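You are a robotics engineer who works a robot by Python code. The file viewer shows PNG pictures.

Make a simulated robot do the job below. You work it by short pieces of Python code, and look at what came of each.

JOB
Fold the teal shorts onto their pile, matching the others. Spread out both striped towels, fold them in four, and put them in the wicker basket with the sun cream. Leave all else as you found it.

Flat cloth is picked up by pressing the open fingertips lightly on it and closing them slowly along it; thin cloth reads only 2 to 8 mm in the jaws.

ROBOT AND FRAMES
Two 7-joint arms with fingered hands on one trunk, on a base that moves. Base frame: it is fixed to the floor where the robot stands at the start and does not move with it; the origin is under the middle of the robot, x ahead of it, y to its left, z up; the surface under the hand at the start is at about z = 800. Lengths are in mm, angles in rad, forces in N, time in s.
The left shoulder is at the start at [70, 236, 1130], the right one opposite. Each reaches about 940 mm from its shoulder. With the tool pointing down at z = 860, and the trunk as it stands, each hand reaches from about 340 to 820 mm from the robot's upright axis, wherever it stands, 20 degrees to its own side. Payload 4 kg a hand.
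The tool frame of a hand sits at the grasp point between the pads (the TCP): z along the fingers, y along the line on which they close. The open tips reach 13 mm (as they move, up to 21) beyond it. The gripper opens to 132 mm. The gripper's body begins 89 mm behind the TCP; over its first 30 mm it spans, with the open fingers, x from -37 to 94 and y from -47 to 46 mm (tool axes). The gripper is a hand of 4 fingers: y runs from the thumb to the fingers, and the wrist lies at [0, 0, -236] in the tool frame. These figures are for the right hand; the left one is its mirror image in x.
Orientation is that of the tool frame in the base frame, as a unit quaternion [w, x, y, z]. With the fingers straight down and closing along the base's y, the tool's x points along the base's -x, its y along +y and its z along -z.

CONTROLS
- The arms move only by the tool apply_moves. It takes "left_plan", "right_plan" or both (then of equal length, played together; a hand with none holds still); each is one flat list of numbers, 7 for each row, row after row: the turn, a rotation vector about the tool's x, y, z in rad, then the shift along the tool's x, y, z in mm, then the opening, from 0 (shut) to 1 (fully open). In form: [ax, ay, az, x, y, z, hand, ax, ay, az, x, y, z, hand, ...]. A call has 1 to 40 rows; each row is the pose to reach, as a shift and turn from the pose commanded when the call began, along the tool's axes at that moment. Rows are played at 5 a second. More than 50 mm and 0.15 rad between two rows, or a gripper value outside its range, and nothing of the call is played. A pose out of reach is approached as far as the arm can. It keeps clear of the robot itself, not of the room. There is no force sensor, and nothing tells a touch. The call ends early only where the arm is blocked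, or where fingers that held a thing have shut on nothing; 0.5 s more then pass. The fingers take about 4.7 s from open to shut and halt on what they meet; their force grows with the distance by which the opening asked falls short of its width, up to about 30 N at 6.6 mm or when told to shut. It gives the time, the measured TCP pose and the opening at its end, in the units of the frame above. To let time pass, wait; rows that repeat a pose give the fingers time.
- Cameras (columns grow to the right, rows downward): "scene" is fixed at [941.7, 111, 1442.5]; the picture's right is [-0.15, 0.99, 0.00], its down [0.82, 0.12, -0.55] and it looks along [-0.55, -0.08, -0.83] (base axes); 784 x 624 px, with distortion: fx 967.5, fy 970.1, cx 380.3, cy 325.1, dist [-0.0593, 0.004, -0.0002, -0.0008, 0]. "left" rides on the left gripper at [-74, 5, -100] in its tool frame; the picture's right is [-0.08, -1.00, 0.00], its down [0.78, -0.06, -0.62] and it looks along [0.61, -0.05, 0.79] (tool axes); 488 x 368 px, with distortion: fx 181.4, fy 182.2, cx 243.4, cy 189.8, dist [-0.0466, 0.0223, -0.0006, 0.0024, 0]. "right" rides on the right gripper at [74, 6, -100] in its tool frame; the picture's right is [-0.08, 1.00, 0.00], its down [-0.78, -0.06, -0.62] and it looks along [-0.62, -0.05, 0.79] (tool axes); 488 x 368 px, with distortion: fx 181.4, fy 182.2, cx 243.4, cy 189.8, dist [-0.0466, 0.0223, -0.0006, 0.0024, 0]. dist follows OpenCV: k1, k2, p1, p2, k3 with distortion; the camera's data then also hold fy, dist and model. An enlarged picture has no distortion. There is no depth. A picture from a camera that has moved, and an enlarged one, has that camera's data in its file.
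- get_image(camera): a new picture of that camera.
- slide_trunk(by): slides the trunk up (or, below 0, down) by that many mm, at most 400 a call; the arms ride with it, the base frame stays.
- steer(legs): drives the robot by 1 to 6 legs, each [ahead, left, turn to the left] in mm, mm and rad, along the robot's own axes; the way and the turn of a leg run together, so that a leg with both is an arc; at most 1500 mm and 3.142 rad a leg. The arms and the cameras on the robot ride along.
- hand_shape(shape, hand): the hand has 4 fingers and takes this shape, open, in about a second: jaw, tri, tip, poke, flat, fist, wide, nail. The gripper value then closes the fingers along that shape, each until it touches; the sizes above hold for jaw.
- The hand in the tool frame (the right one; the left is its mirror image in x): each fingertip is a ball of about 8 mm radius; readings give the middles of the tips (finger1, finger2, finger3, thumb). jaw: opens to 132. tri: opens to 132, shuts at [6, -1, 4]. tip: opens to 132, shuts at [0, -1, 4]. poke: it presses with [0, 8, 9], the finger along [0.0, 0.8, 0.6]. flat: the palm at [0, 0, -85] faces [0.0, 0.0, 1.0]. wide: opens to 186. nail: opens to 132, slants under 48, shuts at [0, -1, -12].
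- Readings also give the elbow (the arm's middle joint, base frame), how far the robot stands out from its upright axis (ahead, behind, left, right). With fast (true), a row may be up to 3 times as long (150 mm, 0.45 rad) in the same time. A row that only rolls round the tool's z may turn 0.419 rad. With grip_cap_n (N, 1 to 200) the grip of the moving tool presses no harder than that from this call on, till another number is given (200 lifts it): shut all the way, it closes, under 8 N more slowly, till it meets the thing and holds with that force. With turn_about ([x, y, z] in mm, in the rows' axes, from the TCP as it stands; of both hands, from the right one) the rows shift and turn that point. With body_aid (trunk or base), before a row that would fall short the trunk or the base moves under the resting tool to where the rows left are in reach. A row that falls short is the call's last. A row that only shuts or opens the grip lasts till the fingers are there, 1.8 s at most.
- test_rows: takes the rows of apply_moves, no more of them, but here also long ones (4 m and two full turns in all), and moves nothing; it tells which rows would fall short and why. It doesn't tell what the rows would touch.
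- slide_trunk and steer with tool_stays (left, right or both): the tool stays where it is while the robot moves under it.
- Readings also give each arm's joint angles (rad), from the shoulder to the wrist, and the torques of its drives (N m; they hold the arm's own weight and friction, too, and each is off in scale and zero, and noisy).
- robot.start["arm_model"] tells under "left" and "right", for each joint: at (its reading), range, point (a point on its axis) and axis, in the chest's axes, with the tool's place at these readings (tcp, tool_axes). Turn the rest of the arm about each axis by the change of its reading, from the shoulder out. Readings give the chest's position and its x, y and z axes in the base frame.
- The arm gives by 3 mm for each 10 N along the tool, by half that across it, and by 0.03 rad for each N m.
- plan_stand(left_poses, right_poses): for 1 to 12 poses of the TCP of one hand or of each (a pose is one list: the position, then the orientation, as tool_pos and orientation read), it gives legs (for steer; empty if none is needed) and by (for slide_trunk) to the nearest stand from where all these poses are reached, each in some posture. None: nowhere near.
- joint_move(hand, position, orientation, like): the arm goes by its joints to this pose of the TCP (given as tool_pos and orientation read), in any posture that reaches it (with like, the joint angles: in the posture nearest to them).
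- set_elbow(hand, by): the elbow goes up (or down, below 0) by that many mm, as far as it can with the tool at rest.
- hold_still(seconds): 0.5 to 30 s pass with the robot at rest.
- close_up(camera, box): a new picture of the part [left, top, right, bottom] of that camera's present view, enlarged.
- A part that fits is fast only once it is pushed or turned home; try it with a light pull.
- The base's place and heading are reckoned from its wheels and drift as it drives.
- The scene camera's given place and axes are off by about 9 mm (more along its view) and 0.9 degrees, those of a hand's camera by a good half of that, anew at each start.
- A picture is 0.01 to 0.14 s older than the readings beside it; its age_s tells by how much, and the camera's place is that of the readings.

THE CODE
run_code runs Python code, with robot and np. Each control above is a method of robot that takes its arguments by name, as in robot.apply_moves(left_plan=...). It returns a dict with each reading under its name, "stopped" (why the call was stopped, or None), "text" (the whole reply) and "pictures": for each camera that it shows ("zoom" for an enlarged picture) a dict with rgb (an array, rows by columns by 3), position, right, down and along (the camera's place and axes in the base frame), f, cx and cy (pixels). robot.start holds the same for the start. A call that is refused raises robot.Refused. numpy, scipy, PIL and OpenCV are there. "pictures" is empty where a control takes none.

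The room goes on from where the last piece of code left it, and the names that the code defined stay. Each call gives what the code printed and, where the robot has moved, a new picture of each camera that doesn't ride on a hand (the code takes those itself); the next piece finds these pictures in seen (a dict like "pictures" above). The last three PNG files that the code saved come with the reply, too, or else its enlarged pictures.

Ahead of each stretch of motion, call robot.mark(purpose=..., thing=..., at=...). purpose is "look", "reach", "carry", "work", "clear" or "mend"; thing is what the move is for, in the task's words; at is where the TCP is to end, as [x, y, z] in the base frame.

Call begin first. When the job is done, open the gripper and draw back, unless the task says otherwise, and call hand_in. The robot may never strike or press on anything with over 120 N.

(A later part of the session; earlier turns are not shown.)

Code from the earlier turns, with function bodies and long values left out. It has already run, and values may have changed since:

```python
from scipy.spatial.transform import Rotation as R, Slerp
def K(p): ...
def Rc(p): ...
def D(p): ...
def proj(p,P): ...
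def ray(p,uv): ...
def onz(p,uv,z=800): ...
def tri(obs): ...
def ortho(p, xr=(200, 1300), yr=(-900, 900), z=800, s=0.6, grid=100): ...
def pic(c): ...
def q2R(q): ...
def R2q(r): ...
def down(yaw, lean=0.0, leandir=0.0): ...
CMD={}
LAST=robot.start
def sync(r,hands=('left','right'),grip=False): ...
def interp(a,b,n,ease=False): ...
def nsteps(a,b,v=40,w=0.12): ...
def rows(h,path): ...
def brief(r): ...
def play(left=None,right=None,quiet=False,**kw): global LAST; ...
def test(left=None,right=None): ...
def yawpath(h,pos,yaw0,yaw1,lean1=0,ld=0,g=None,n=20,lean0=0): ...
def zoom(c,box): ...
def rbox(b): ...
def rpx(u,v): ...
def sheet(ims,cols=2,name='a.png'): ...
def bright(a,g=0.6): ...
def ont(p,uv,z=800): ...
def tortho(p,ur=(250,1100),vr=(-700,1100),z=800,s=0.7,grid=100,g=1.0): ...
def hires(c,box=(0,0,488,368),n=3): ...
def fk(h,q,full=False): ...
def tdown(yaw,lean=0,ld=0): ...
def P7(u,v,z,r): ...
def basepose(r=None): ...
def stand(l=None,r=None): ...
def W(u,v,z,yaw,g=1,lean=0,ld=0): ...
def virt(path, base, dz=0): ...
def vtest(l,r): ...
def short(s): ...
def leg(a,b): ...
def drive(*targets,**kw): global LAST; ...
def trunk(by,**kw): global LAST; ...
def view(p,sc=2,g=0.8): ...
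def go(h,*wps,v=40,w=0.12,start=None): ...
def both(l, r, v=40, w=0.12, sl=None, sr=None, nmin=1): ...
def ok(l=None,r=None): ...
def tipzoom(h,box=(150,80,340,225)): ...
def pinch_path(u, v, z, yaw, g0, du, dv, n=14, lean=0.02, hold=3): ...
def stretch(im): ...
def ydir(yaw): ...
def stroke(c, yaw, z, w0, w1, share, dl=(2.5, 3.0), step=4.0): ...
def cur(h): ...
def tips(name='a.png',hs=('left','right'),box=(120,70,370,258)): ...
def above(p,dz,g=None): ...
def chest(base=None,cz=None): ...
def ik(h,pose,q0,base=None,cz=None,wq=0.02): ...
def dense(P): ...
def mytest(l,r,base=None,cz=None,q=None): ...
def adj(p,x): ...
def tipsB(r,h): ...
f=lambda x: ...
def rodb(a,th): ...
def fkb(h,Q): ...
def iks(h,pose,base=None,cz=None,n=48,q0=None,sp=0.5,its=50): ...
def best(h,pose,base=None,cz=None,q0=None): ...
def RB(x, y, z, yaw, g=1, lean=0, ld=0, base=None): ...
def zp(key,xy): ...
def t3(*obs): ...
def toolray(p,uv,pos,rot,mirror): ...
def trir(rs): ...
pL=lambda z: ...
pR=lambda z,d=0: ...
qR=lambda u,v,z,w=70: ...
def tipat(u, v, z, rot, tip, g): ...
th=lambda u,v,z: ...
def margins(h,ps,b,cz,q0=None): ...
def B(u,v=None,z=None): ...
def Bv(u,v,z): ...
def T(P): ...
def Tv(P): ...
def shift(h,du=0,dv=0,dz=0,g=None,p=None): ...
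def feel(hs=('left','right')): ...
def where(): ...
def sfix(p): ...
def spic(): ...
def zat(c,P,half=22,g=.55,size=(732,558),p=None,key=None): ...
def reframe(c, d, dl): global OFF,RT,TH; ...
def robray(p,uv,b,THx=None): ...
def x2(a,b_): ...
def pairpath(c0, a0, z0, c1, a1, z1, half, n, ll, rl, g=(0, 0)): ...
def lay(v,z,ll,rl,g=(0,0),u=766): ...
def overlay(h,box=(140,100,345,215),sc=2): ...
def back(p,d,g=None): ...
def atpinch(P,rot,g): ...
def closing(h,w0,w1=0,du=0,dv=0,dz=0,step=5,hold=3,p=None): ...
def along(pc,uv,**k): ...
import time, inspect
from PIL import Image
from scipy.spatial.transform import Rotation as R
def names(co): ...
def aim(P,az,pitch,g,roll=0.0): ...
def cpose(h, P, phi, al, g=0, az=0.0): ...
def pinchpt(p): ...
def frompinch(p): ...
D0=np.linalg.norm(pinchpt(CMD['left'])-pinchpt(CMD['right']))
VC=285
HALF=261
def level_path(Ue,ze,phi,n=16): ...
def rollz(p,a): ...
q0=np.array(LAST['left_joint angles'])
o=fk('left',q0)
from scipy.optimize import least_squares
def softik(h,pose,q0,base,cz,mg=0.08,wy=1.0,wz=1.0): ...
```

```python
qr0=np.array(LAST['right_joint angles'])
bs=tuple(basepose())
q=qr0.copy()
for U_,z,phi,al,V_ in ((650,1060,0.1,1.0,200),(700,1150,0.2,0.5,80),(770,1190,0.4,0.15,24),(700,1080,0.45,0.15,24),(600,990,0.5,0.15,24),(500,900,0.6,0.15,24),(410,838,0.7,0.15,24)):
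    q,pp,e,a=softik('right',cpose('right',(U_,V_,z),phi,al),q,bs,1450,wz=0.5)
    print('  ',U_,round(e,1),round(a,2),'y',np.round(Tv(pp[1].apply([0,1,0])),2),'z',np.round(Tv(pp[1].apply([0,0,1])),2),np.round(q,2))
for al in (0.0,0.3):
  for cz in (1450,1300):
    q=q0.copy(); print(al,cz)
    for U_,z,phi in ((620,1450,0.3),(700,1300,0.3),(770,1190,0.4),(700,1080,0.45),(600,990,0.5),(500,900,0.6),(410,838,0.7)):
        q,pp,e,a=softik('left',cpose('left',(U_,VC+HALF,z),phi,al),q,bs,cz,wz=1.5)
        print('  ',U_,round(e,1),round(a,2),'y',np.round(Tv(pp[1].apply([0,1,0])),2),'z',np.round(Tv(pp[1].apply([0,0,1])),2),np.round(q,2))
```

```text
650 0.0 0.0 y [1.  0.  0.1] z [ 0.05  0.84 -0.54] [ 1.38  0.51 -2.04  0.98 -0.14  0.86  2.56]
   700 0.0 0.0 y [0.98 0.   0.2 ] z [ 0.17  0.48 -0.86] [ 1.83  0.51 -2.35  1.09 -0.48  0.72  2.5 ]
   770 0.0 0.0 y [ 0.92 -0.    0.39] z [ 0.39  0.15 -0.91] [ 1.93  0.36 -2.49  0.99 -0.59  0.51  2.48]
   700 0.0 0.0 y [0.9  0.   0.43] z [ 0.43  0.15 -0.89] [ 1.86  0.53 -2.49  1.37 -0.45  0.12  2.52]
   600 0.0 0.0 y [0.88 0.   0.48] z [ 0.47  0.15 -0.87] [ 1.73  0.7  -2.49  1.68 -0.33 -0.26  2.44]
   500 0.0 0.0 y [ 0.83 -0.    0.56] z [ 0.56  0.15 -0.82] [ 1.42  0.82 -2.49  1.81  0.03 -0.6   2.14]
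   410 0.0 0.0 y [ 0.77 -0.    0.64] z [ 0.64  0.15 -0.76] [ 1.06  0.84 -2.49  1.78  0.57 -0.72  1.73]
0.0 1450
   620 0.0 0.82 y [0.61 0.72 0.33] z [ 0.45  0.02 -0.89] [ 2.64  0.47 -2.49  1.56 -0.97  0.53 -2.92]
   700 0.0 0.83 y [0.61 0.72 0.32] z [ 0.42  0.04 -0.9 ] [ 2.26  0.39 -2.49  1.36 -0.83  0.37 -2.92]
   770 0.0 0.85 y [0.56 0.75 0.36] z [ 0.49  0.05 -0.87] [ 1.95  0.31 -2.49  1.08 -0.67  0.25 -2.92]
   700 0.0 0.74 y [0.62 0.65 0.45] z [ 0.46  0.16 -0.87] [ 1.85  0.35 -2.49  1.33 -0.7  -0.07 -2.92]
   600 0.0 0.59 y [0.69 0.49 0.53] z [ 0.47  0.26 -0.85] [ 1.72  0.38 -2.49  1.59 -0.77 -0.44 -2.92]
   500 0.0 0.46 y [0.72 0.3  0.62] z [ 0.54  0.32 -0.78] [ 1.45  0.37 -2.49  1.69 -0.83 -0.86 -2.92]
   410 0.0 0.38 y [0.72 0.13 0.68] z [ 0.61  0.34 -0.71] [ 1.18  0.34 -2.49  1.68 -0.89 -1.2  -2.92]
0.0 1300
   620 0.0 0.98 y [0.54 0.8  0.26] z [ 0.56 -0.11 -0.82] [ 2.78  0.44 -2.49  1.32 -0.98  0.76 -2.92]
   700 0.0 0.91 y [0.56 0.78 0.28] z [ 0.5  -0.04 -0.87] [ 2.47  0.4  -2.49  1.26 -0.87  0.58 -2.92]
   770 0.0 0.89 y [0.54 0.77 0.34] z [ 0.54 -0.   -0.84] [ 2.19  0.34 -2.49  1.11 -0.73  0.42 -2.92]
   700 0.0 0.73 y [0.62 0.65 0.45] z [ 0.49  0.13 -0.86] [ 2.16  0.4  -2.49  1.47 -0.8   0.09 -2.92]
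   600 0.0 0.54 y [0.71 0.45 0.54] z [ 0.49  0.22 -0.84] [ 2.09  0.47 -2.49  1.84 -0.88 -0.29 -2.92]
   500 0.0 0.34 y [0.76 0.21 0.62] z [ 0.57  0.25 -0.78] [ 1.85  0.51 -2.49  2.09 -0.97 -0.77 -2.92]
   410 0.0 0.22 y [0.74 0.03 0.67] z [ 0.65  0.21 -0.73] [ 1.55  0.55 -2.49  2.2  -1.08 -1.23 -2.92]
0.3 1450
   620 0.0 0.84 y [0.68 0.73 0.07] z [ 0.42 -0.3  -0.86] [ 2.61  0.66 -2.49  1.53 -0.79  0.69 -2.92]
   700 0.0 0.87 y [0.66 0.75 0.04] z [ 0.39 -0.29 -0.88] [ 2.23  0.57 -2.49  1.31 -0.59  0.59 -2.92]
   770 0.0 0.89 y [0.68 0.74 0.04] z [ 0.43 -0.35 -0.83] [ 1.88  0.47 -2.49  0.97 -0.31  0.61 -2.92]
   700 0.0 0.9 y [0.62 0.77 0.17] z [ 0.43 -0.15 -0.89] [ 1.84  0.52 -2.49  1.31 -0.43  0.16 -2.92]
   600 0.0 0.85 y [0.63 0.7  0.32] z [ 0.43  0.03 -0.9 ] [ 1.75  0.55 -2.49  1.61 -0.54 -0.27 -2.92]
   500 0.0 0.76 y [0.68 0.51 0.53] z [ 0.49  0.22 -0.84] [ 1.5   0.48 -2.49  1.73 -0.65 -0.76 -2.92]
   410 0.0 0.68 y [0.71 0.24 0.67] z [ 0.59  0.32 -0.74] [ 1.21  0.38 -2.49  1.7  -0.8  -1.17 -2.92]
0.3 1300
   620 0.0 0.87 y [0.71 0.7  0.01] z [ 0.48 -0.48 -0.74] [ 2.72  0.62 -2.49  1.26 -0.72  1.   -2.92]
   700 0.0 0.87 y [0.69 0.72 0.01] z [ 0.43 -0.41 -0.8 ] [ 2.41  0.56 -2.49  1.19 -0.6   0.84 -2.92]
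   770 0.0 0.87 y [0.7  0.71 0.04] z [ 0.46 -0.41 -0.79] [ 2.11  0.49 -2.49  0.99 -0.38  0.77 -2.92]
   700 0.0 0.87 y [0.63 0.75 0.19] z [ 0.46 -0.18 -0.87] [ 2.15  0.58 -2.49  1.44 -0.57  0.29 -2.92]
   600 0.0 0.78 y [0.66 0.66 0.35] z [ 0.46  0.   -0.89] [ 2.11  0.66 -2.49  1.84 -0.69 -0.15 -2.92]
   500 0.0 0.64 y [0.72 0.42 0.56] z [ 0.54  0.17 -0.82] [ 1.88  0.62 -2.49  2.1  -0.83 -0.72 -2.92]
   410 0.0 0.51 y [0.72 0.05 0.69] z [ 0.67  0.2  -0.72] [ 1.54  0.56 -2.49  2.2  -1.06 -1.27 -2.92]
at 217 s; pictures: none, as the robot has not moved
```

```python
def yz(y,z):
    z=np.array(z,float); z/=np.linalg.norm(z); y=np.array(y,float); y-=z*(y@z); y/=np.linalg.norm(y); x=np.cross(y,z)
    return R.from_matrix(np.column_stack([Bv(*x),Bv(*y),Bv(*z)]))
RLfar=yz((0.60,0.80,0.03),(0.42,-0.28,-0.86))
RLend=yz((0.62,0.62,0.48),(0.58,0.05,-0.81))
def level_path(Ue,ze,phi,RL,n=16,half=None):
    half=half or HALF
    l0,r0=CMD['left'],CMD['right']
    l1=(B(Ue,VC+half,ze),RL,0); r1=cpose('right',(Ue,VC-half,ze),phi,0.15)
    a0,b0=pinchpt(l0),pinchpt(r0); a1,b1=l1[0],r1[0]
    m0,m1=(a0+b0)/2,(a1+b1)/2; e0=(a0-b0)/2; e1=(a1-b1)/2
    sl=Slerp([0,1],R.concatenate([l0[1],l1[1]])); sr=Slerp([0,1],R.concatenate([r0[1],r1[1]]))
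    ax=np.cross(e0,e1); ang=np.arccos(e0@e1/np.linalg.norm(e0)/np.linalg.norm(e1)); ax/=np.linalg.norm(ax)
    lp,rp=[],[]
    for i in range(1,n+1):
        t=i/n; s=min(1,t*t*(3-2*t)*0.5+t*0.5)
        hl=np.linalg.norm(e0)+(half-np.linalg.norm(e0))*s-10*max(0,np.sin(np.pi*s))**0.5
        e=R.from_rotvec(ax*ang*s).apply(e0/np.linalg.norm(e0))*hl
        m=m0+(m1-m0)*s; m[2]=m0[2]+(m1[2]-m0[2])*s**3+8*np.sin(np.pi*s)
        lp.append(frompinch((m+e,sl(s),0))); rp.append(frompinch((m-e,sr(s),0)))
    return lp,rp
def lay_path(l0,r0,Ue,ze,RLe,RRe,n,half=None):
    half=half or HALF
    l1=frompinch((B(Ue,VC+half,ze),RLe,0)); r1=frompinch((B(Ue,VC-half,ze),RRe,0))
    return interp(l0,l1,n),interp(r0,r1,n)
for Ue in (790,810):
    lp,rp=level_path(Ue,1225,0.4,RLfar,n=18,half=255)
    l3,r3=lay_path(lp[-1],rp[-1],400,838,RLend,cpose('right',(0,0,0),0.7,0.15)[1],20,half=255)
    print(Ue,np.round(mytest(lp+l3,rp+r3)[0],1),ok(lp+l3,rp+r3))
```

```text
left hand would fall short: row 31, 32, 33, 34, 35, 36, 37, 38 (row 31: joint 3, 7 at its end (1 is at the shoulder); short by 19.0 mm and 0.017 rad; another posture of the arm reaches the last pose; with body_aid the robot looks for a place from which the rows are in reach)
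790 [ 54.   0. 471. 373.] False
left hand would fall short: row 31, 32, 33, 34, 35, 36, 37, 38 (row 31: joint 3, 7 at its end (1 is at the shoulder); short by 10.0 mm and 0.017 rad; another posture of the arm reaches the last pose; with body_aid the robot looks for a place from which the rows are in reach)
810 [ 54.   0. 471. 373.] False
at 217 s; pictures: scene
```

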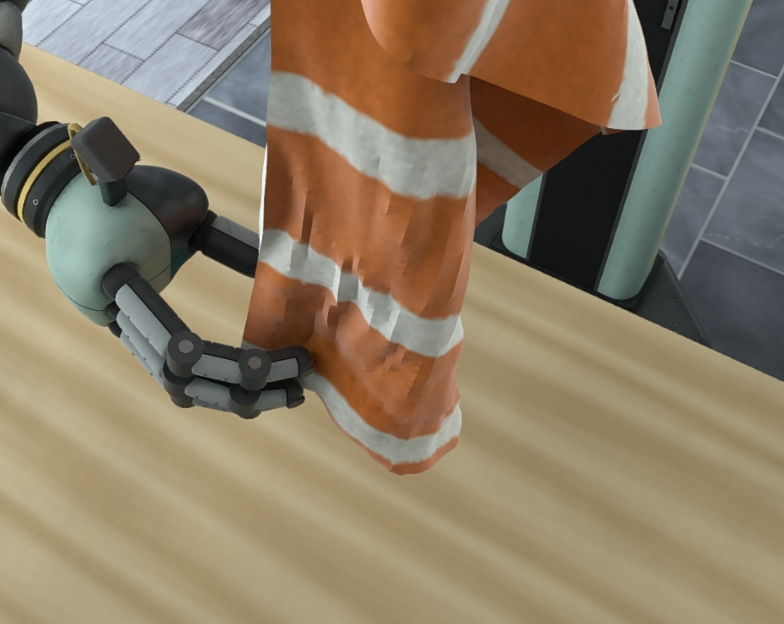

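```python
qq=np.array([1.5,0.48,-2.45,1.73,-0.65,-0.76,-2.85])
for cz in (1450,1330):
  for zz_ in ((0.6,0.3,-0.74),(0.6,0.15,-0.78),(0.6,0,-0.8),(0.5,-0.2,-0.85),(0.35,-0.35,-0.87),(0.3,0,-0.95),(0.75,0,-0.66)):
    out=[]
    for P in ((560,540,990),(400,540,838)):
        q,pp,e,a=softik('left',(B(*P),yz((1,0,0.5),zz_),0),qq,bs,cz,mg=0.15,wz=10,wy=0.5)
        out.append((np.round(Tv(pp[1].apply([0,1,0])),2).tolist(),np.round(Tv(pp[1].apply([0,0,1])),2).tolist()))
    print(cz,zz_,out,np.round(q,2))
```

```text
1450 (0.6, 0.3, -0.74) [([0.63, 0.39, 0.67], [0.6, 0.3, -0.74]), ([0.6, 0.44, 0.67], [0.6, 0.31, -0.74])] [ 1.16  0.46 -2.42  1.74 -0.72 -1.24 -2.85]
1450 (0.6, 0.15, -0.78) [([0.51, 0.68, 0.53], [0.6, 0.15, -0.78]), ([0.07, 0.97, 0.24], [0.59, 0.16, -0.79])] [ 1.11  0.72 -2.42  1.82  0.13 -1.11 -2.85]
1450 (0.6, 0, -0.8) [([0.41, 0.86, 0.31], [0.6, 0.0, -0.8]), ([-0.02, 1.0, -0.02], [0.6, 0.0, -0.8])] [ 1.08  0.83 -2.42  1.82  0.34 -0.89 -2.85]
1450 (0.5, -0.2, -0.85) [([0.43, 0.9, 0.04], [0.5, -0.2, -0.85]), ([0.13, 0.98, -0.15], [0.49, -0.2, -0.85])] [ 1.16  0.92 -2.42  1.79  0.2  -0.54 -2.85]
1450 (0.35, -0.35, -0.87) [([0.49, 0.86, -0.15], [0.35, -0.35, -0.87]), ([0.27, 0.93, -0.27], [0.35, -0.35, -0.87])] [ 1.23  0.94 -2.42  1.71  0.06 -0.21 -2.85]
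1450 (0.3, 0, -0.95) [([0.62, 0.76, 0.2], [0.3, 0.0, -0.95]), ([0.5, 0.85, 0.16], [0.3, 0.0, -0.95])] [ 1.33  0.72 -2.42  1.79 -0.39 -0.6  -2.85]
1450 (0.75, 0, -0.66) [([0.13, 0.98, 0.15], [0.75, 0.0, -0.66]), ([-0.27, 0.91, -0.31], [0.75, -0.0, -0.66])] [ 0.87  0.78 -2.42  1.71  0.91 -0.87 -2.85]
1330 (0.6, 0.3, -0.74) [([0.69, 0.26, 0.67], [0.6, 0.3, -0.74]), ([0.8, -0.06, 0.6], [0.59, 0.27, -0.76])] [ 1.43  0.44 -2.42  2.09 -1.32 -1.15 -2.8 ]
1330 (0.6, 0.15, -0.78) [([0.61, 0.54, 0.58], [0.6, 0.15, -0.78]), ([0.51, 0.67, 0.53], [0.59, 0.17, -0.79])] [ 1.46  0.76 -2.42  2.17 -0.61 -1.2  -2.85]
1330 (0.6, 0, -0.8) [([0.53, 0.75, 0.4], [0.6, 0.0, -0.8]), ([0.03, 1.0, 0.03], [0.59, 0.0, -0.81])] [ 1.38  1.04 -2.42  2.19  0.05 -0.99 -2.85]
1330 (0.5, -0.2, -0.85) [([0.52, 0.85, 0.11], [0.5, -0.2, -0.85]), ([0.16, 0.98, -0.13], [0.49, -0.2, -0.85])] [ 1.47  1.16 -2.42  2.14 -0.09 -0.61 -2.85]
1330 (0.35, -0.35, -0.87) [([0.55, 0.83, -0.11], [0.35, -0.35, -0.87]), ([0.29, 0.92, -0.25], [0.35, -0.35, -0.87])] [ 1.56  1.18 -2.42  2.05 -0.24 -0.27 -2.85]
1330 (0.3, 0, -0.95) [([0.67, 0.71, 0.21], [0.3, 0.0, -0.95]), ([0.63, 0.75, 0.2], [0.3, 0.0, -0.95])] [ 1.64  0.85 -2.42  2.1  -0.67 -0.59 -2.85]
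1330 (0.75, 0, -0.66) [([0.31, 0.88, 0.35], [0.75, 0.01, -0.66]), ([0.62, -0.01, 0.79], [0.77, 0.18, -0.61])] [ 1.28  0.52 -2.42  2.07 -1.32 -1.56 -2.7 ]
at 217 s; pictures: none, as the robot has not moved
```

```python
q,pp,e,a=softik('left',(B(400,540,838),yz((1,0,0.5),(0.42,0.18,-0.89)),0),qq,bs,1450,mg=0.18,wz=10,wy=0.5)
print(np.round(Tv(pp[1].apply([0,1,0])),2),np.round(Tv(pp[1].apply([0,0,1])),2),np.round(q,2))
RLend=pp[1]
lp,rp=level_path(800,1230,0.4,RLfar,n=20,half=255)
l3,r3=lay_path(lp[-1],rp[-1],400,838,RLend,cpose('right',(0,0,0),0.7,0.15)[1],20,half=255)
good=ok(lp+l3,rp+r3)
print(np.round(mytest(lp+l3,rp+r3)[0],1),good)
if good:
    robot.mark(purpose="work", thing="orange striped towel: stretch it out by its long edge", at=list(lp[-1][0]))
    res=play(lp,rp,quiet=True); where()
    time.sleep(1.5)
    pl=pic('left'); pr=pic('right')
    sheet([view(pl,2),view(pr,2)],2,'hands.png')
```

```text
[0.55 0.73 0.41] [ 0.42  0.18 -0.89] [ 1.26  0.61 -2.39  1.79 -0.55 -0.91 -2.82]
[  0.   0. 471. 391.] True
left [ 798.8  540.5 1234.4] w 0.0 z axis [ 0.42 -0.28 -0.86] y axis [0.6  0.8  0.03]
right [ 798.9   27.2 1233.6] w 0.5 z axis [ 0.38  0.15 -0.91] y axis [0.92 0.   0.39]
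at 224 s; pictures: scene, hands.png
```

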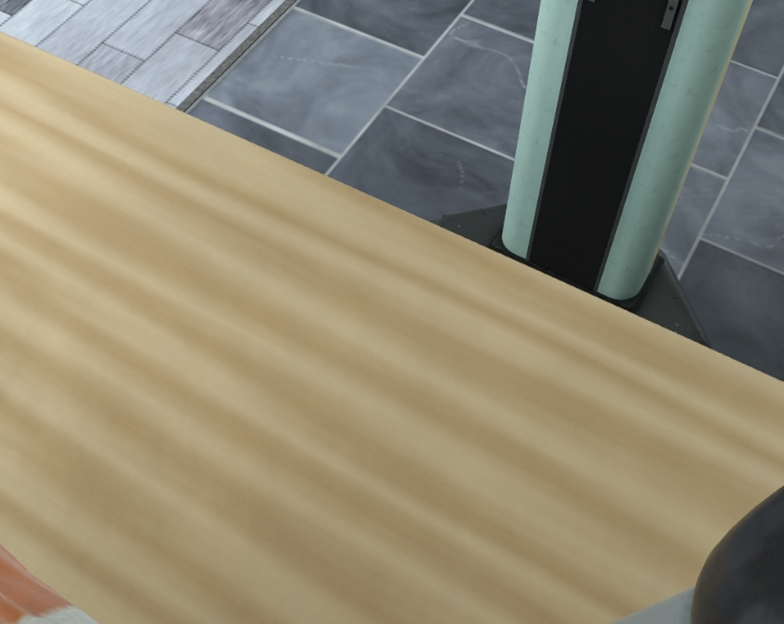

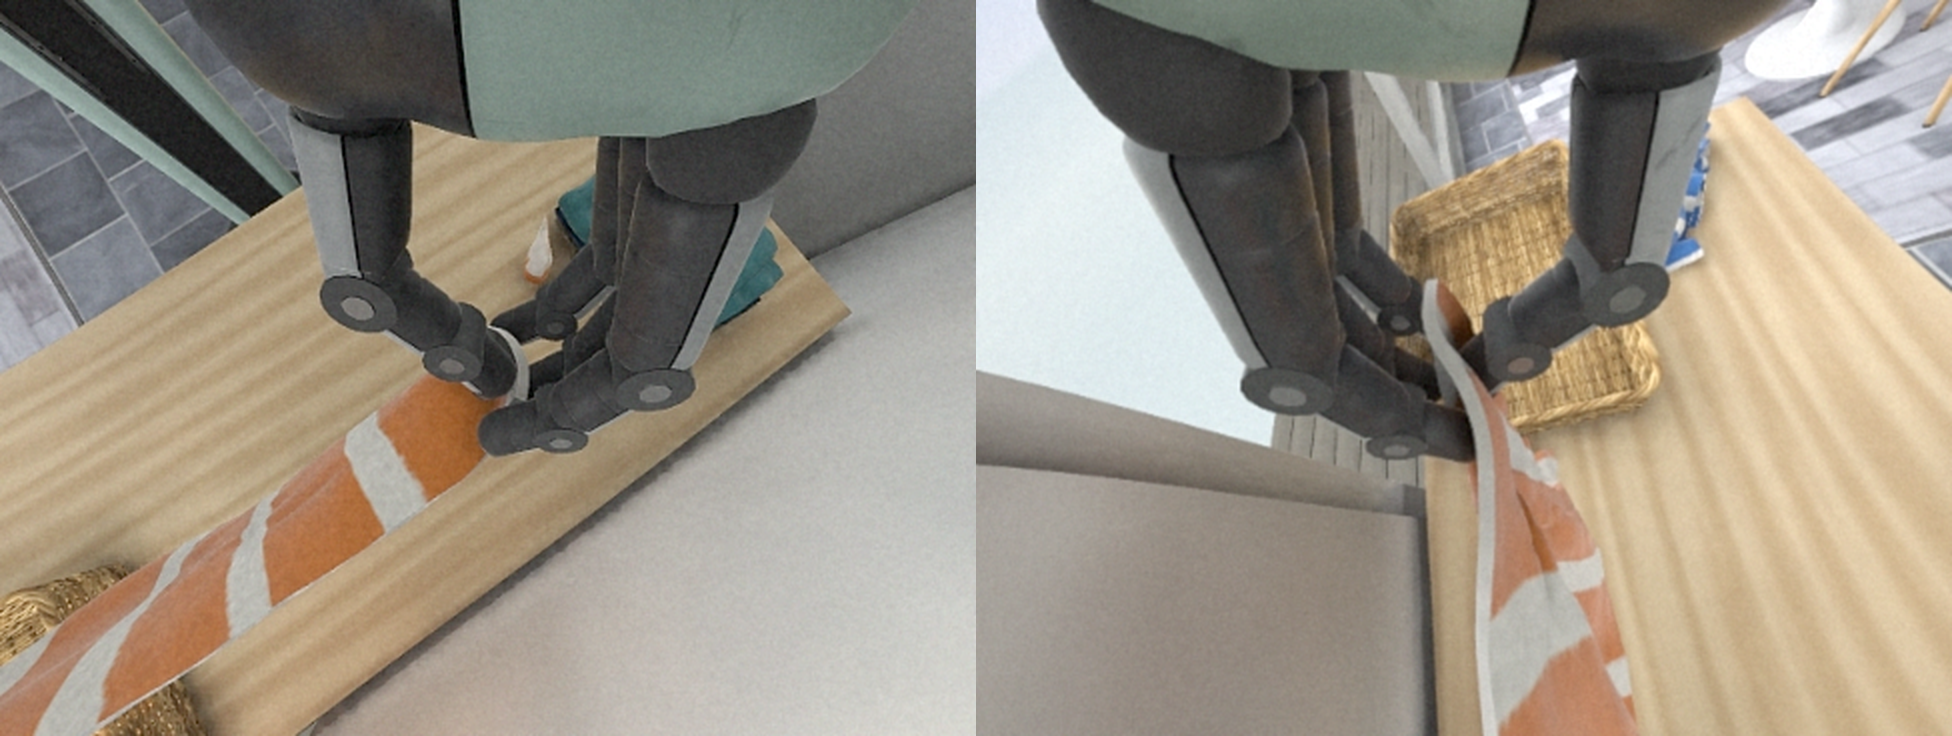

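```python
RRend=cpose('right',(0,0,0),0.7,0.15)[1]
slL=Slerp([0,1],R.concatenate([CMD['left'][1],RLend])); slR=Slerp([0,1],R.concatenate([CMD['right'][1],RRend]))
def laypt(U_,z,half):
    s=float(np.clip((800-U_)/400,0,1))
    return frompinch((B(U_,VC+half,z),slL(s),0)), frompinch((B(U_,VC-half,z),slR(s),0))
pts=[(798,1213),(790,1194)]+[(790-i*21.0,1194-i*21.0*344/390) for i in range(1,12)]
pp=[laypt(u,z,257) for u,z in pts]
lp=[p[0] for p in pp]; rp=[p[1] for p in pp]
print(pts[-1],ok(lp,rp))
robot.mark(purpose="work", thing="orange striped towel: spread it on the table", at=list(B(390,540,838)))
res=play(lp,rp,quiet=True); where()
pl=pic('left'); pr=pic('right')
sheet([view(pl,2),view(pr,2)],2,'hands.png')
```

```text
(559.0, 990.2461538461539) True
left [555.8 540.6 994.7] w 0.0 z axis [ 0.42 -0.   -0.91] y axis [0.57 0.78 0.26]
right [553.6  24.9 992.8] w 0.3 z axis [ 0.54  0.15 -0.83] y axis [ 0.84 -0.    0.55]
at 228 s; pictures: scene, hands.png
```

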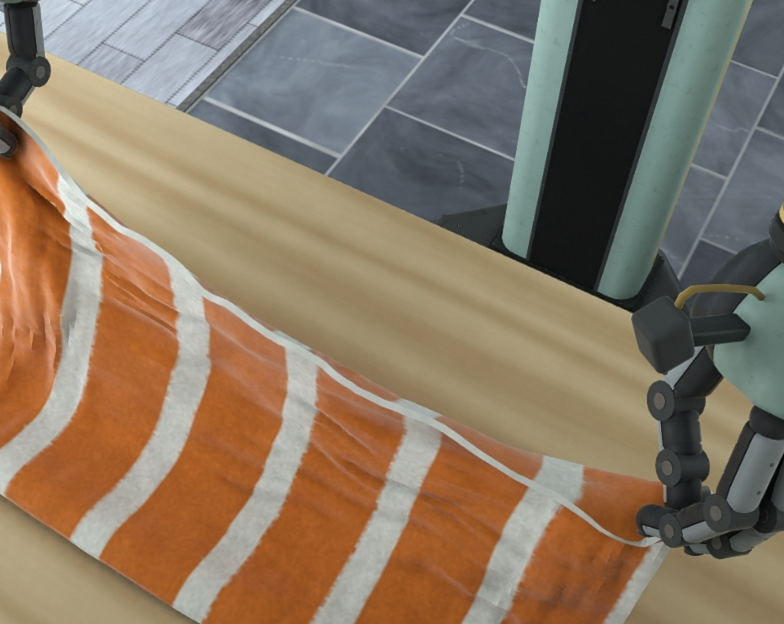

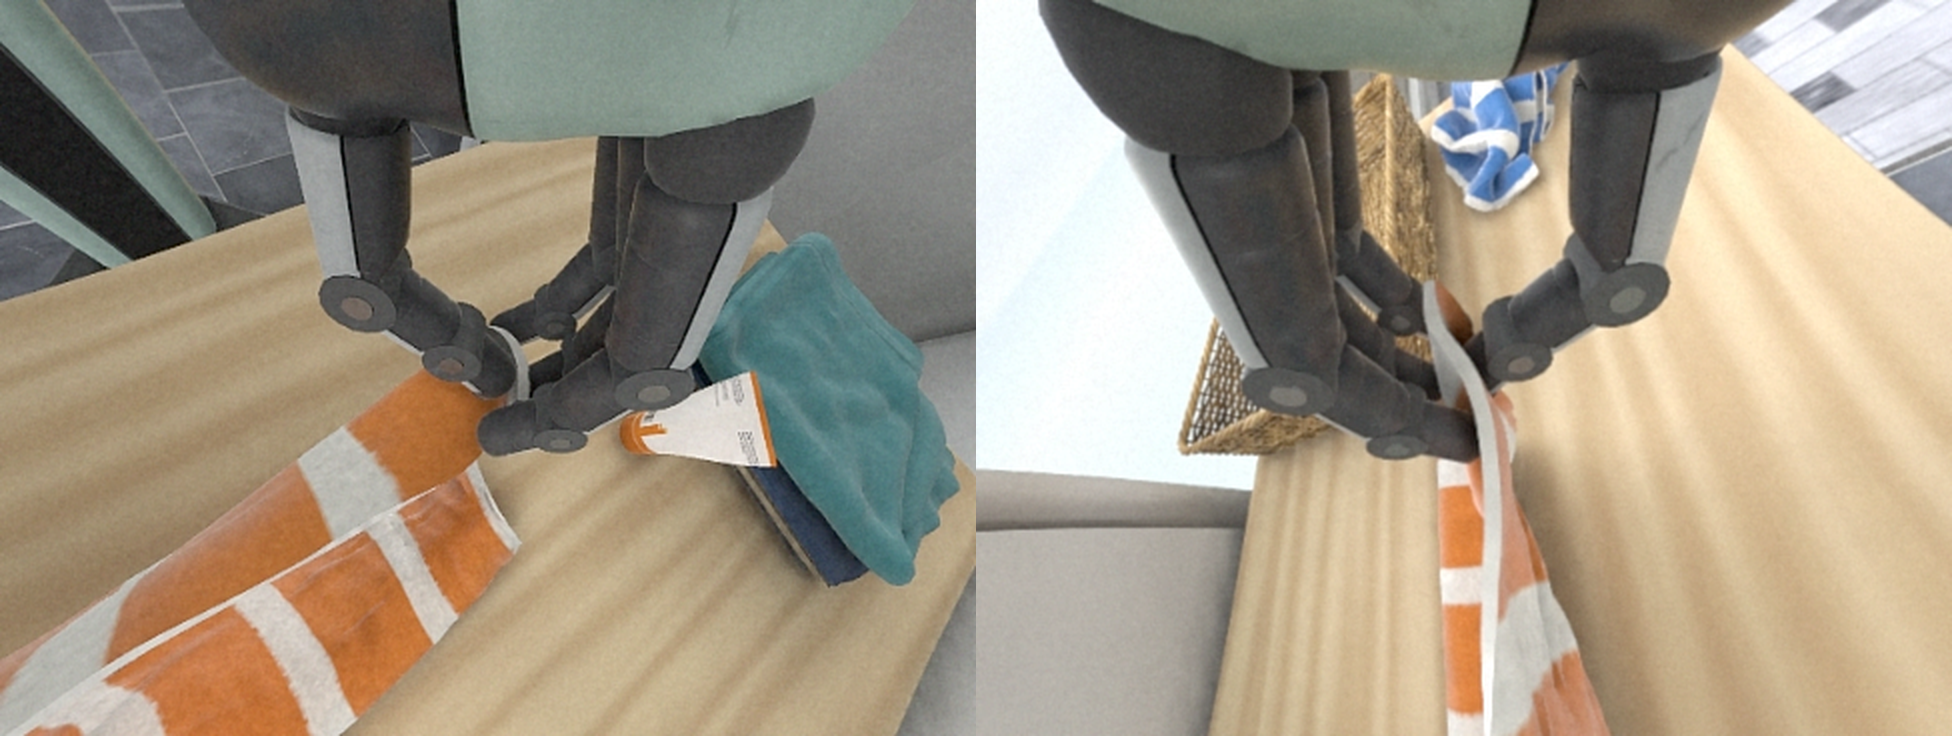

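```python
ps=spic()
print('scene far edge',[np.round(ont(ps,xy,803)) for xy in ((0,493),(100,560),(198,622))])
print('left cam',[np.round(ont(pl,rpx(*xy),803)) for xy in ((520,548),(440,642),(350,730),(480,470))])
print('right cam',[np.round(ont(pr,rpx(x-976,y),803)) for x,y in ((1439,462),(1441,590),(1447,730))])
print('table front', [np.round(ont(pl,rpx(*xy),800)) for xy in ((0,300),(270,215),(480,152))], [np.round(ont(ps,xy,800)) for xy in ((0,34),(400,208),(783,380))])
print('tube', np.round(ont(pl,rpx(640,437),800)))
tl=tipsB(LAST,'left'); print(np.round(proj(ps,tl)), np.round(proj(ps,tipsB(LAST,'right'))))
z1=zoom('scene',[600,440,780,584]); z2=zoom('scene',[0,40,180,184])
sheet([Image.fromarray(z1['rgb']),Image.fromarray(z2['rgb'])],2,'z.png')
```

```text
scene far edge [array([[714.,  87., 803.]]), array([[716., 183., 803.]]), array([[717., 269., 803.]])]
left cam [array([[676., 552., 803.]]), array([[694., 467., 803.]]), array([[700., 396., 803.]]), array([[606., 555., 803.]])]
right cam [array([[702.,   0., 803.]]), array([[706., 105., 803.]]), array([[705., 190., 803.]])]
table front [array([[323., 319., 800.]]), array([[319., 504., 800.]]), array([[320., 731., 800.]])] [array([[ 326., -276.,  800.]]), array([[324., 203., 800.]]), array([[324., 556., 800.]])]
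tube [[666. 706. 800.]]
[[722. 518.]
 [765. 533.]
 [785. 504.]
 [748. 500.]] [[ 31. 150.]
 [ -9. 150.]
 [-21. 137.]
 [ 12. 141.]]
at 229 s; pictures: z.png
```

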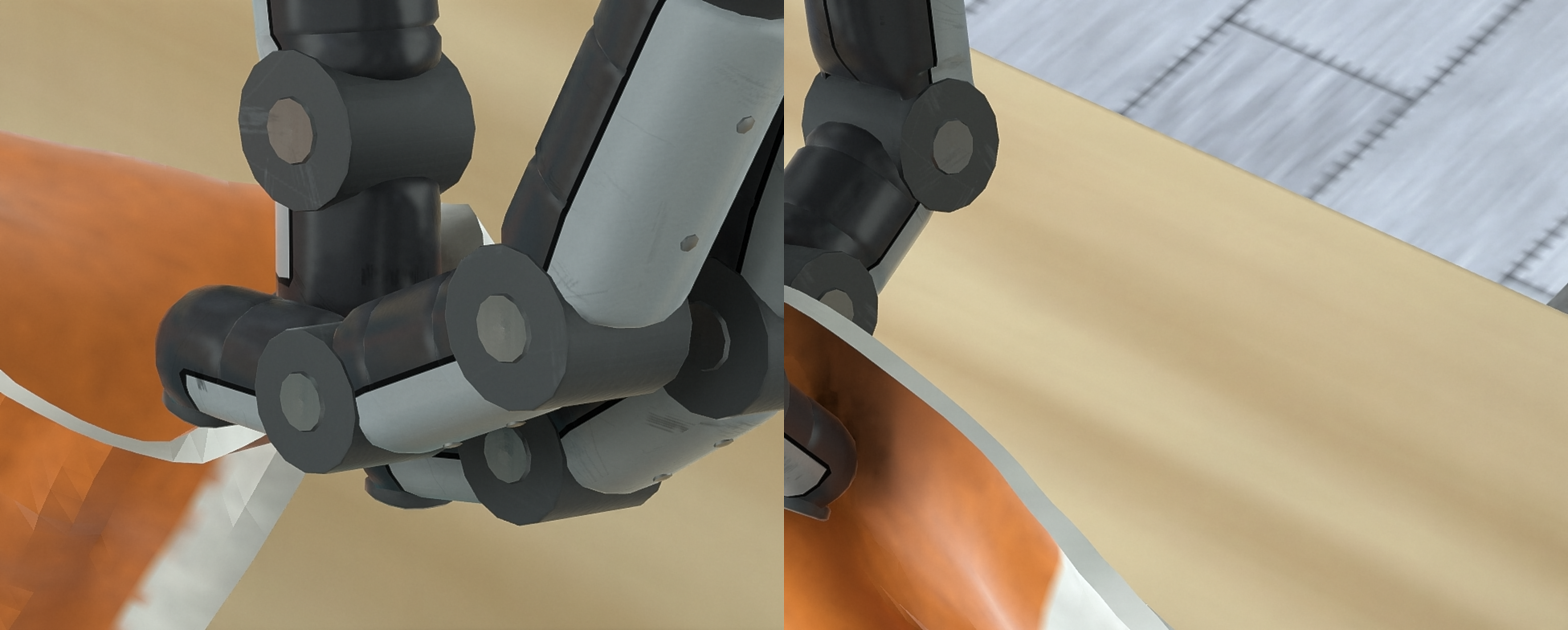

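```python
pts=[(559-i*20.0,990-i*20.0) for i in range(1,8)]
pp=[laypt(u,z,min(261,257+1.0*(i+1))) for i,(u,z) in enumerate(pts)]
lp=[p[0] for p in pp]; rp=[p[1] for p in pp]
print(pts[-1],ok(lp,rp))
res=play(lp,rp,quiet=True); where()
pl=pic('left'); pr=pic('right'); ps=spic()
sheet([view(pl,2),view(pr,2)],2,'hands.png')
tortho([ps],(280,800),(-80,680),803,1.2,50).save('o.png')
```

```text
(419.0, 850.0) True
left [417.6 544.2 855. ] w 0.0 z axis [ 0.41  0.16 -0.9 ] y axis [0.55 0.74 0.39]
right [417.9  21.8 853.9] w 0.5 z axis [ 0.62  0.15 -0.77] y axis [ 0.77 -0.    0.63]
at 232 s; pictures: scene, hands.png, o.png
```

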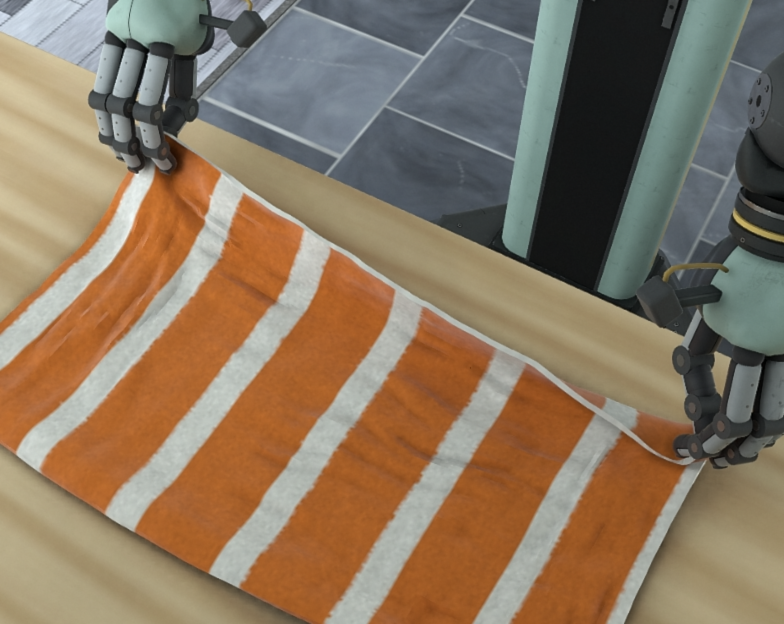

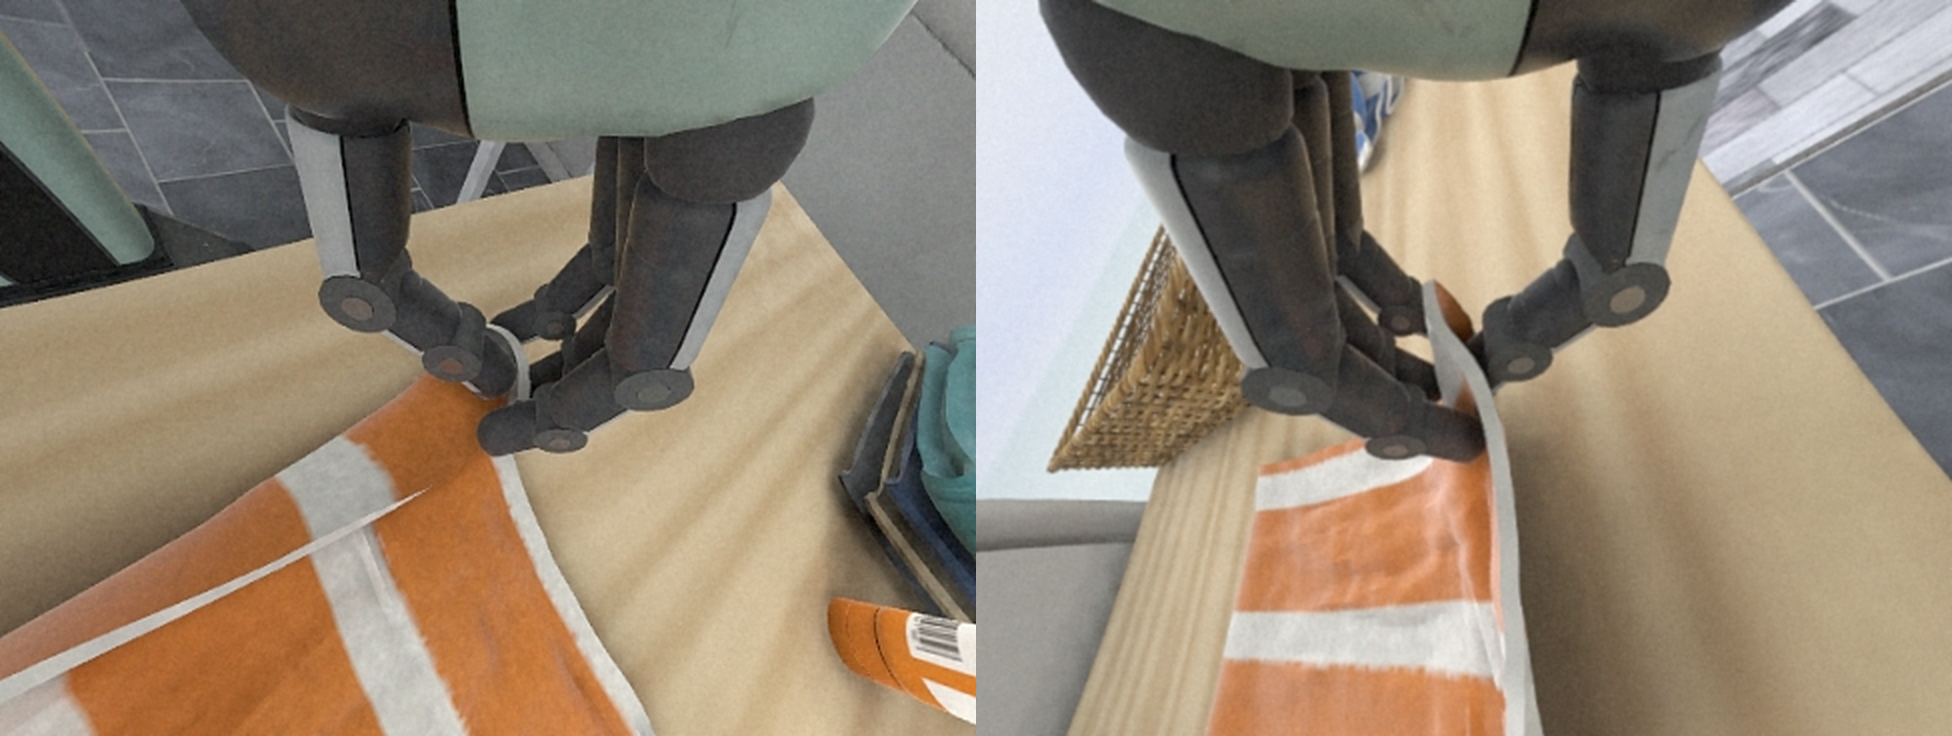

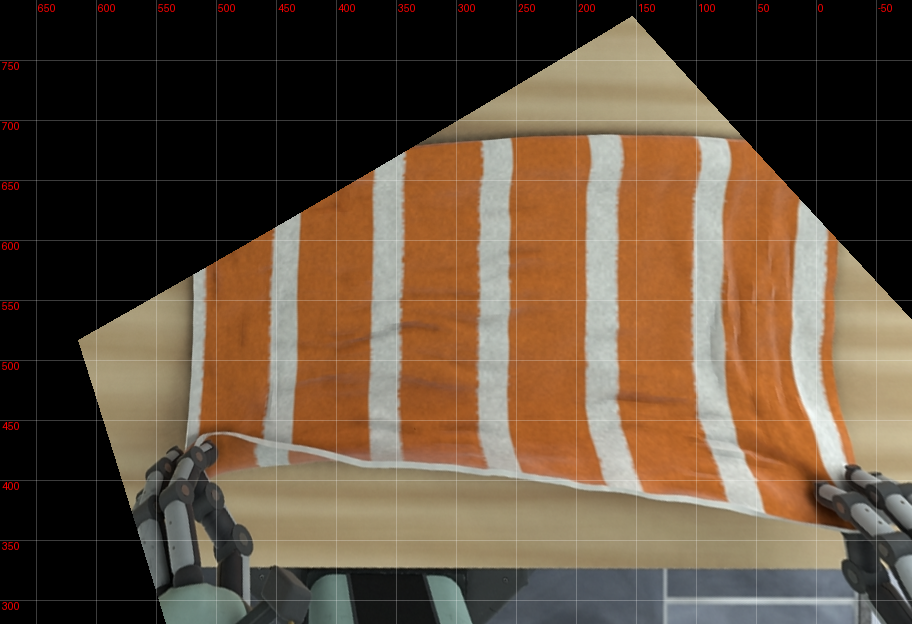

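```python
qn=np.array(LAST['left_joint angles']); print(qn, LAST['chest position'])
for zz_ in ((0.6,0.31,-0.74),(0.62,0.4,-0.68),(0.7,0.38,-0.6)):
    q,pp,e,a=softik('left',(B(388,546,830),yz((1,0,0.7),zz_),0),qn,bs,LAST['chest position'][2],mg=0.12,wz=10,wy=0.5)
    print(np.round(Tv(pp[1].apply([0,1,0])),2),np.round(Tv(pp[1].apply([0,0,1])),2),np.round(q,2))
    if zz_[0]==0.62: RL2=pp[1]
l1=frompinch((B(388,546,829),RL2,0)); r1=frompinch(cpose('right',(398,23,829),0.8,0.12))
lp,rp=both([l1],[r1],v=8,w=0.1)
print(len(lp),ok(lp,rp))
```

```text
[ 1.372  0.597 -2.461  1.815 -0.529 -0.827 -2.791] [64.1, 259.6, 1449.9]
[0.63 0.38 0.67] [ 0.6   0.32 -0.74] [ 1.14  0.44 -2.45  1.73 -0.72 -1.25 -2.88]
[ 0.75 -0.05  0.66] [ 0.62  0.4  -0.68] [ 1.06  0.31 -2.39  1.6  -1.18 -1.27 -2.88]
[ 0.68 -0.09  0.73] [ 0.7   0.38 -0.6 ] [ 0.99  0.32 -2.38  1.56 -1.18 -1.44 -2.88]
9 True
at 232 s; pictures: scene
```

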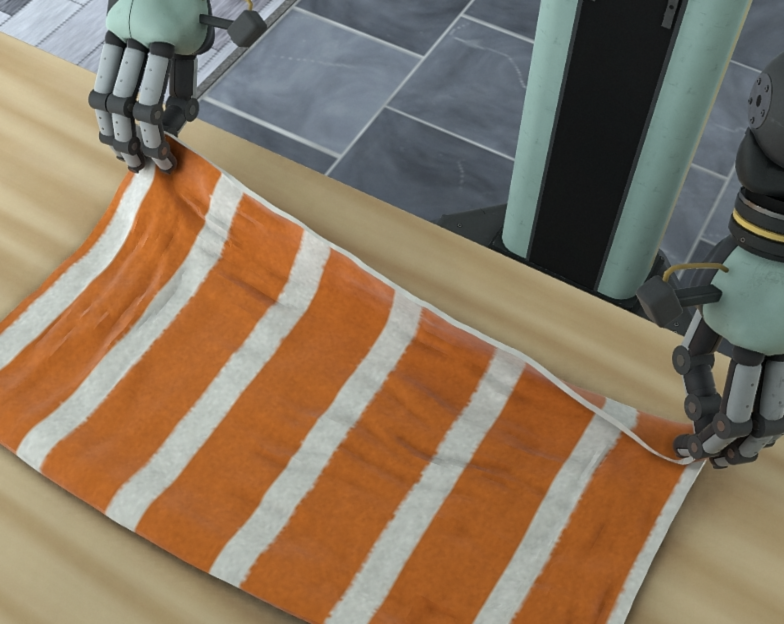

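```python
l1=frompinch((B(386,548,833),RLend,0)); r1=frompinch(cpose('right',(398,23,829),0.8,0.12))
lp,rp=both([l1],[r1],v=10,w=0.1)
print(len(lp),ok(lp,rp))
res=play(lp,rp,quiet=True); where()
pl=pic('left'); pr=pic('right'); ps=spic()
sheet([view(pl,2),view(pr,2)],2,'hands.png')
z1=zoom('scene',[540,320,784,514]); z2=zoom('scene',[80,80,324,274])
sheet([Image.fromarray(z1['rgb']),Image.fromarray(z2['rgb'])],2,'z.png')
```

```text
4 True
left [384.5 546.4 838.4] w 0.0 z axis [ 0.42  0.18 -0.89] y axis [0.55 0.73 0.41]
right [395.1  21.4 833. ] w 0.5 z axis [ 0.71  0.12 -0.69] y axis [ 0.7  -0.    0.72]
at 234 s; pictures: scene, hands.png, z.png
```

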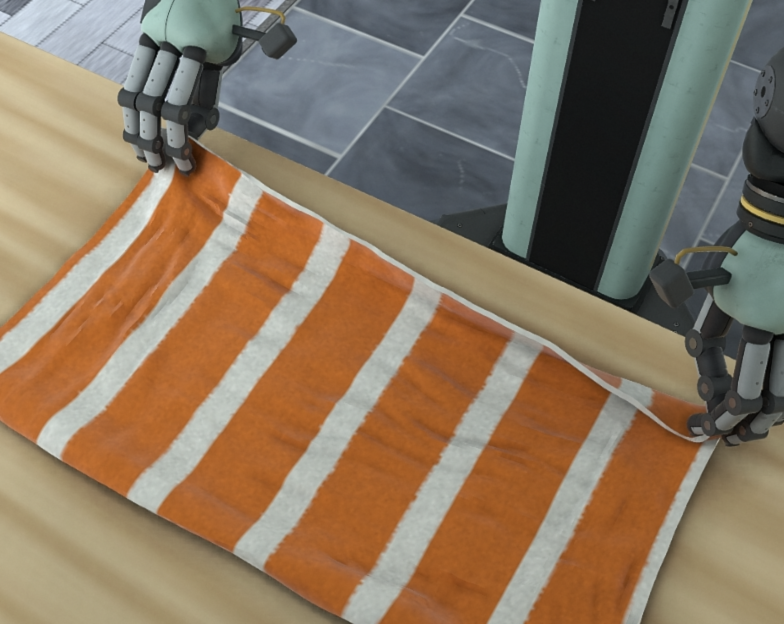

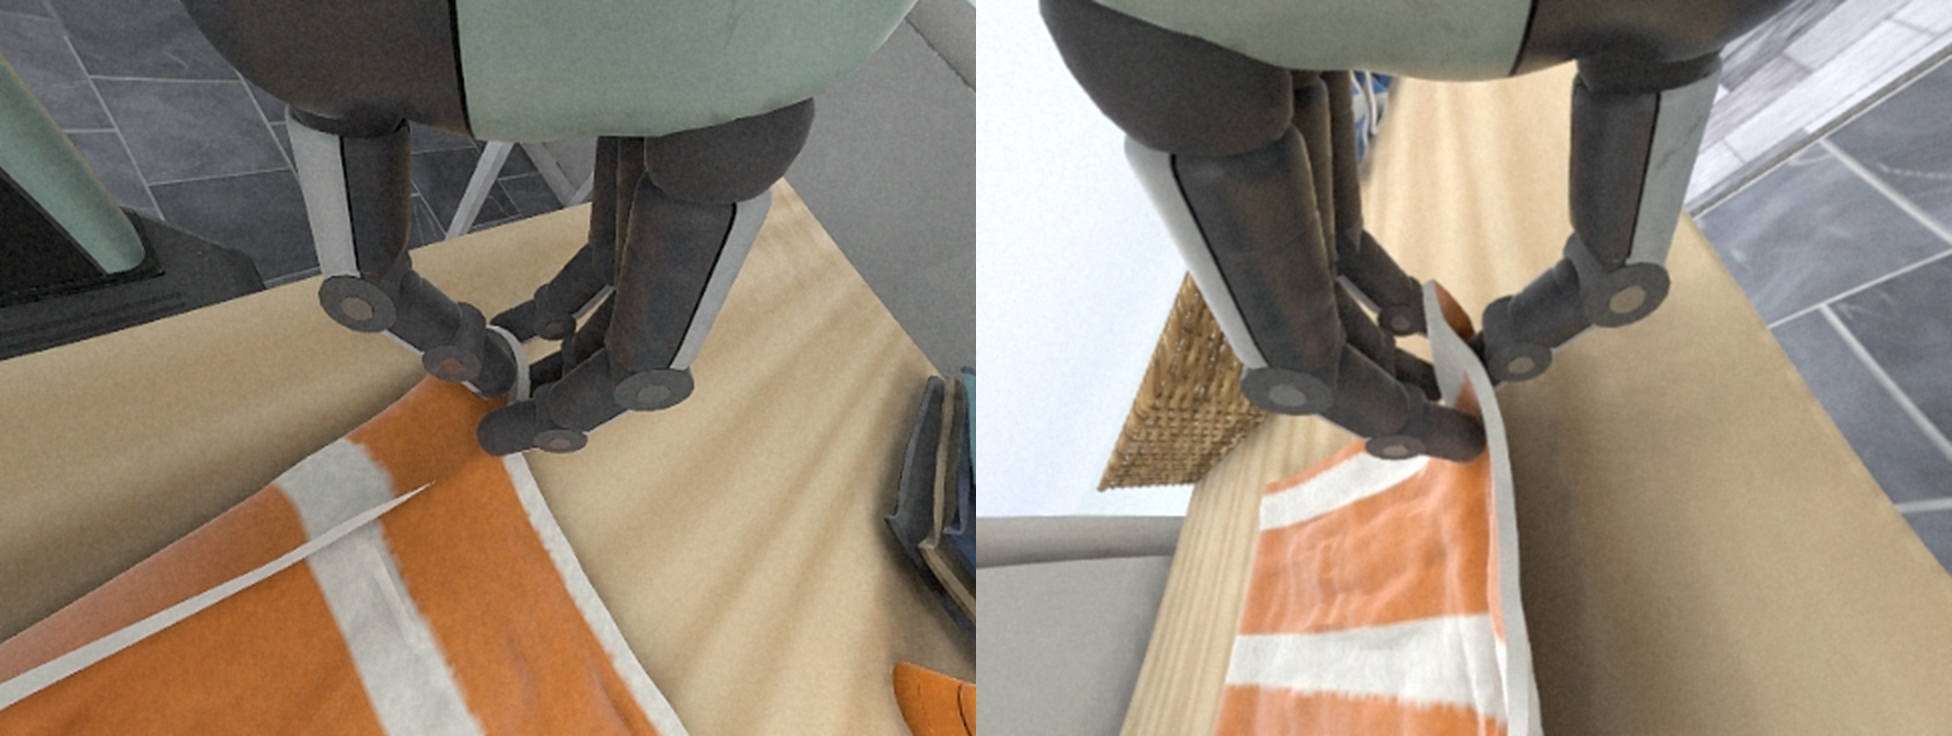

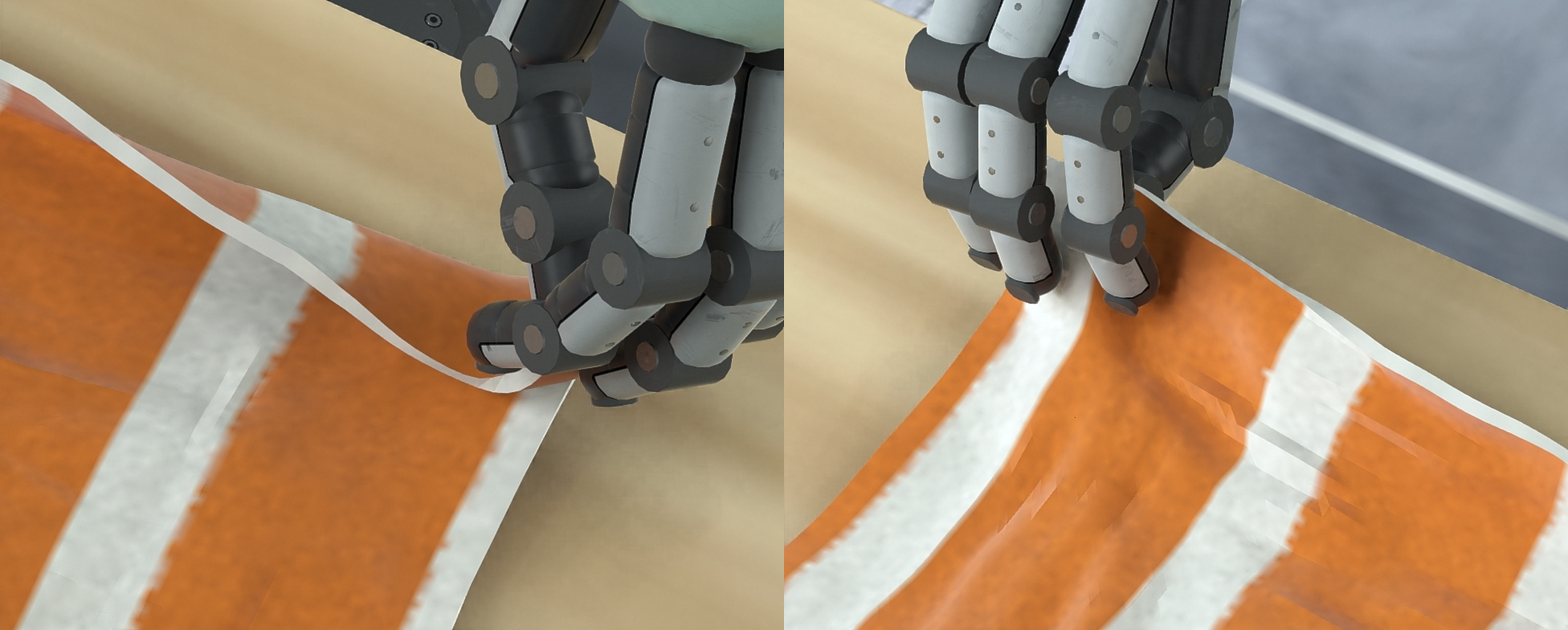

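```python
robot.mark(purpose="clear", thing="orange striped towel: let go of the corners", at=list(B(350,545,930)))
l0,r0=CMD['left'],CMD['right']
lp=[shift('left',0,0,0,g=14/132,p=l0),shift('left',-2,0,2,g=26/132,p=l0),shift('left',-8,2,8,g=34/132,p=l0),shift('left',-20,4,20,g=40/132,p=l0),shift('left',-34,4,40,g=46/132,p=l0),shift('left',-38,0,70,g=52/132,p=l0),shift('left',-30,-10,100,g=58/132,p=l0)]
rp=[shift('right',0,0,0,g=12/132,p=r0),shift('right',-2,0,1,g=22/132,p=r0),shift('right',-12,-3,6,g=30/132,p=r0),shift('right',-28,-6,16,g=36/132,p=r0),shift('right',-44,-8,36,g=42/132,p=r0),shift('right',-48,-4,68,g=50/132,p=r0),shift('right',-40,6,100,g=58/132,p=r0)]
good=ok(lp,rp); print(good, np.round(mytest(lp,rp)[0],1))
if good:
    res=play(lp,rp,quiet=True); where()
    time.sleep(1)
    pl=pic('left'); pr=pic('right'); ps=spic()
    sheet([view(pl,2),view(pr,2)],2,'hands.png')
    tortho([ps],(280,800),(-80,680),803,1.2,50).save('o.png')
```

```text
True [  0.   0. 471. 346.]
left [354.  536.5 937. ] w 56.8 z axis [ 0.42  0.18 -0.89] y axis [0.55 0.73 0.41]
right [355.1  26.6 931.8] w 56.6 z axis [ 0.71  0.12 -0.69] y axis [ 0.7  -0.    0.72]
at 237 s; pictures: scene, hands.png, o.png
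```

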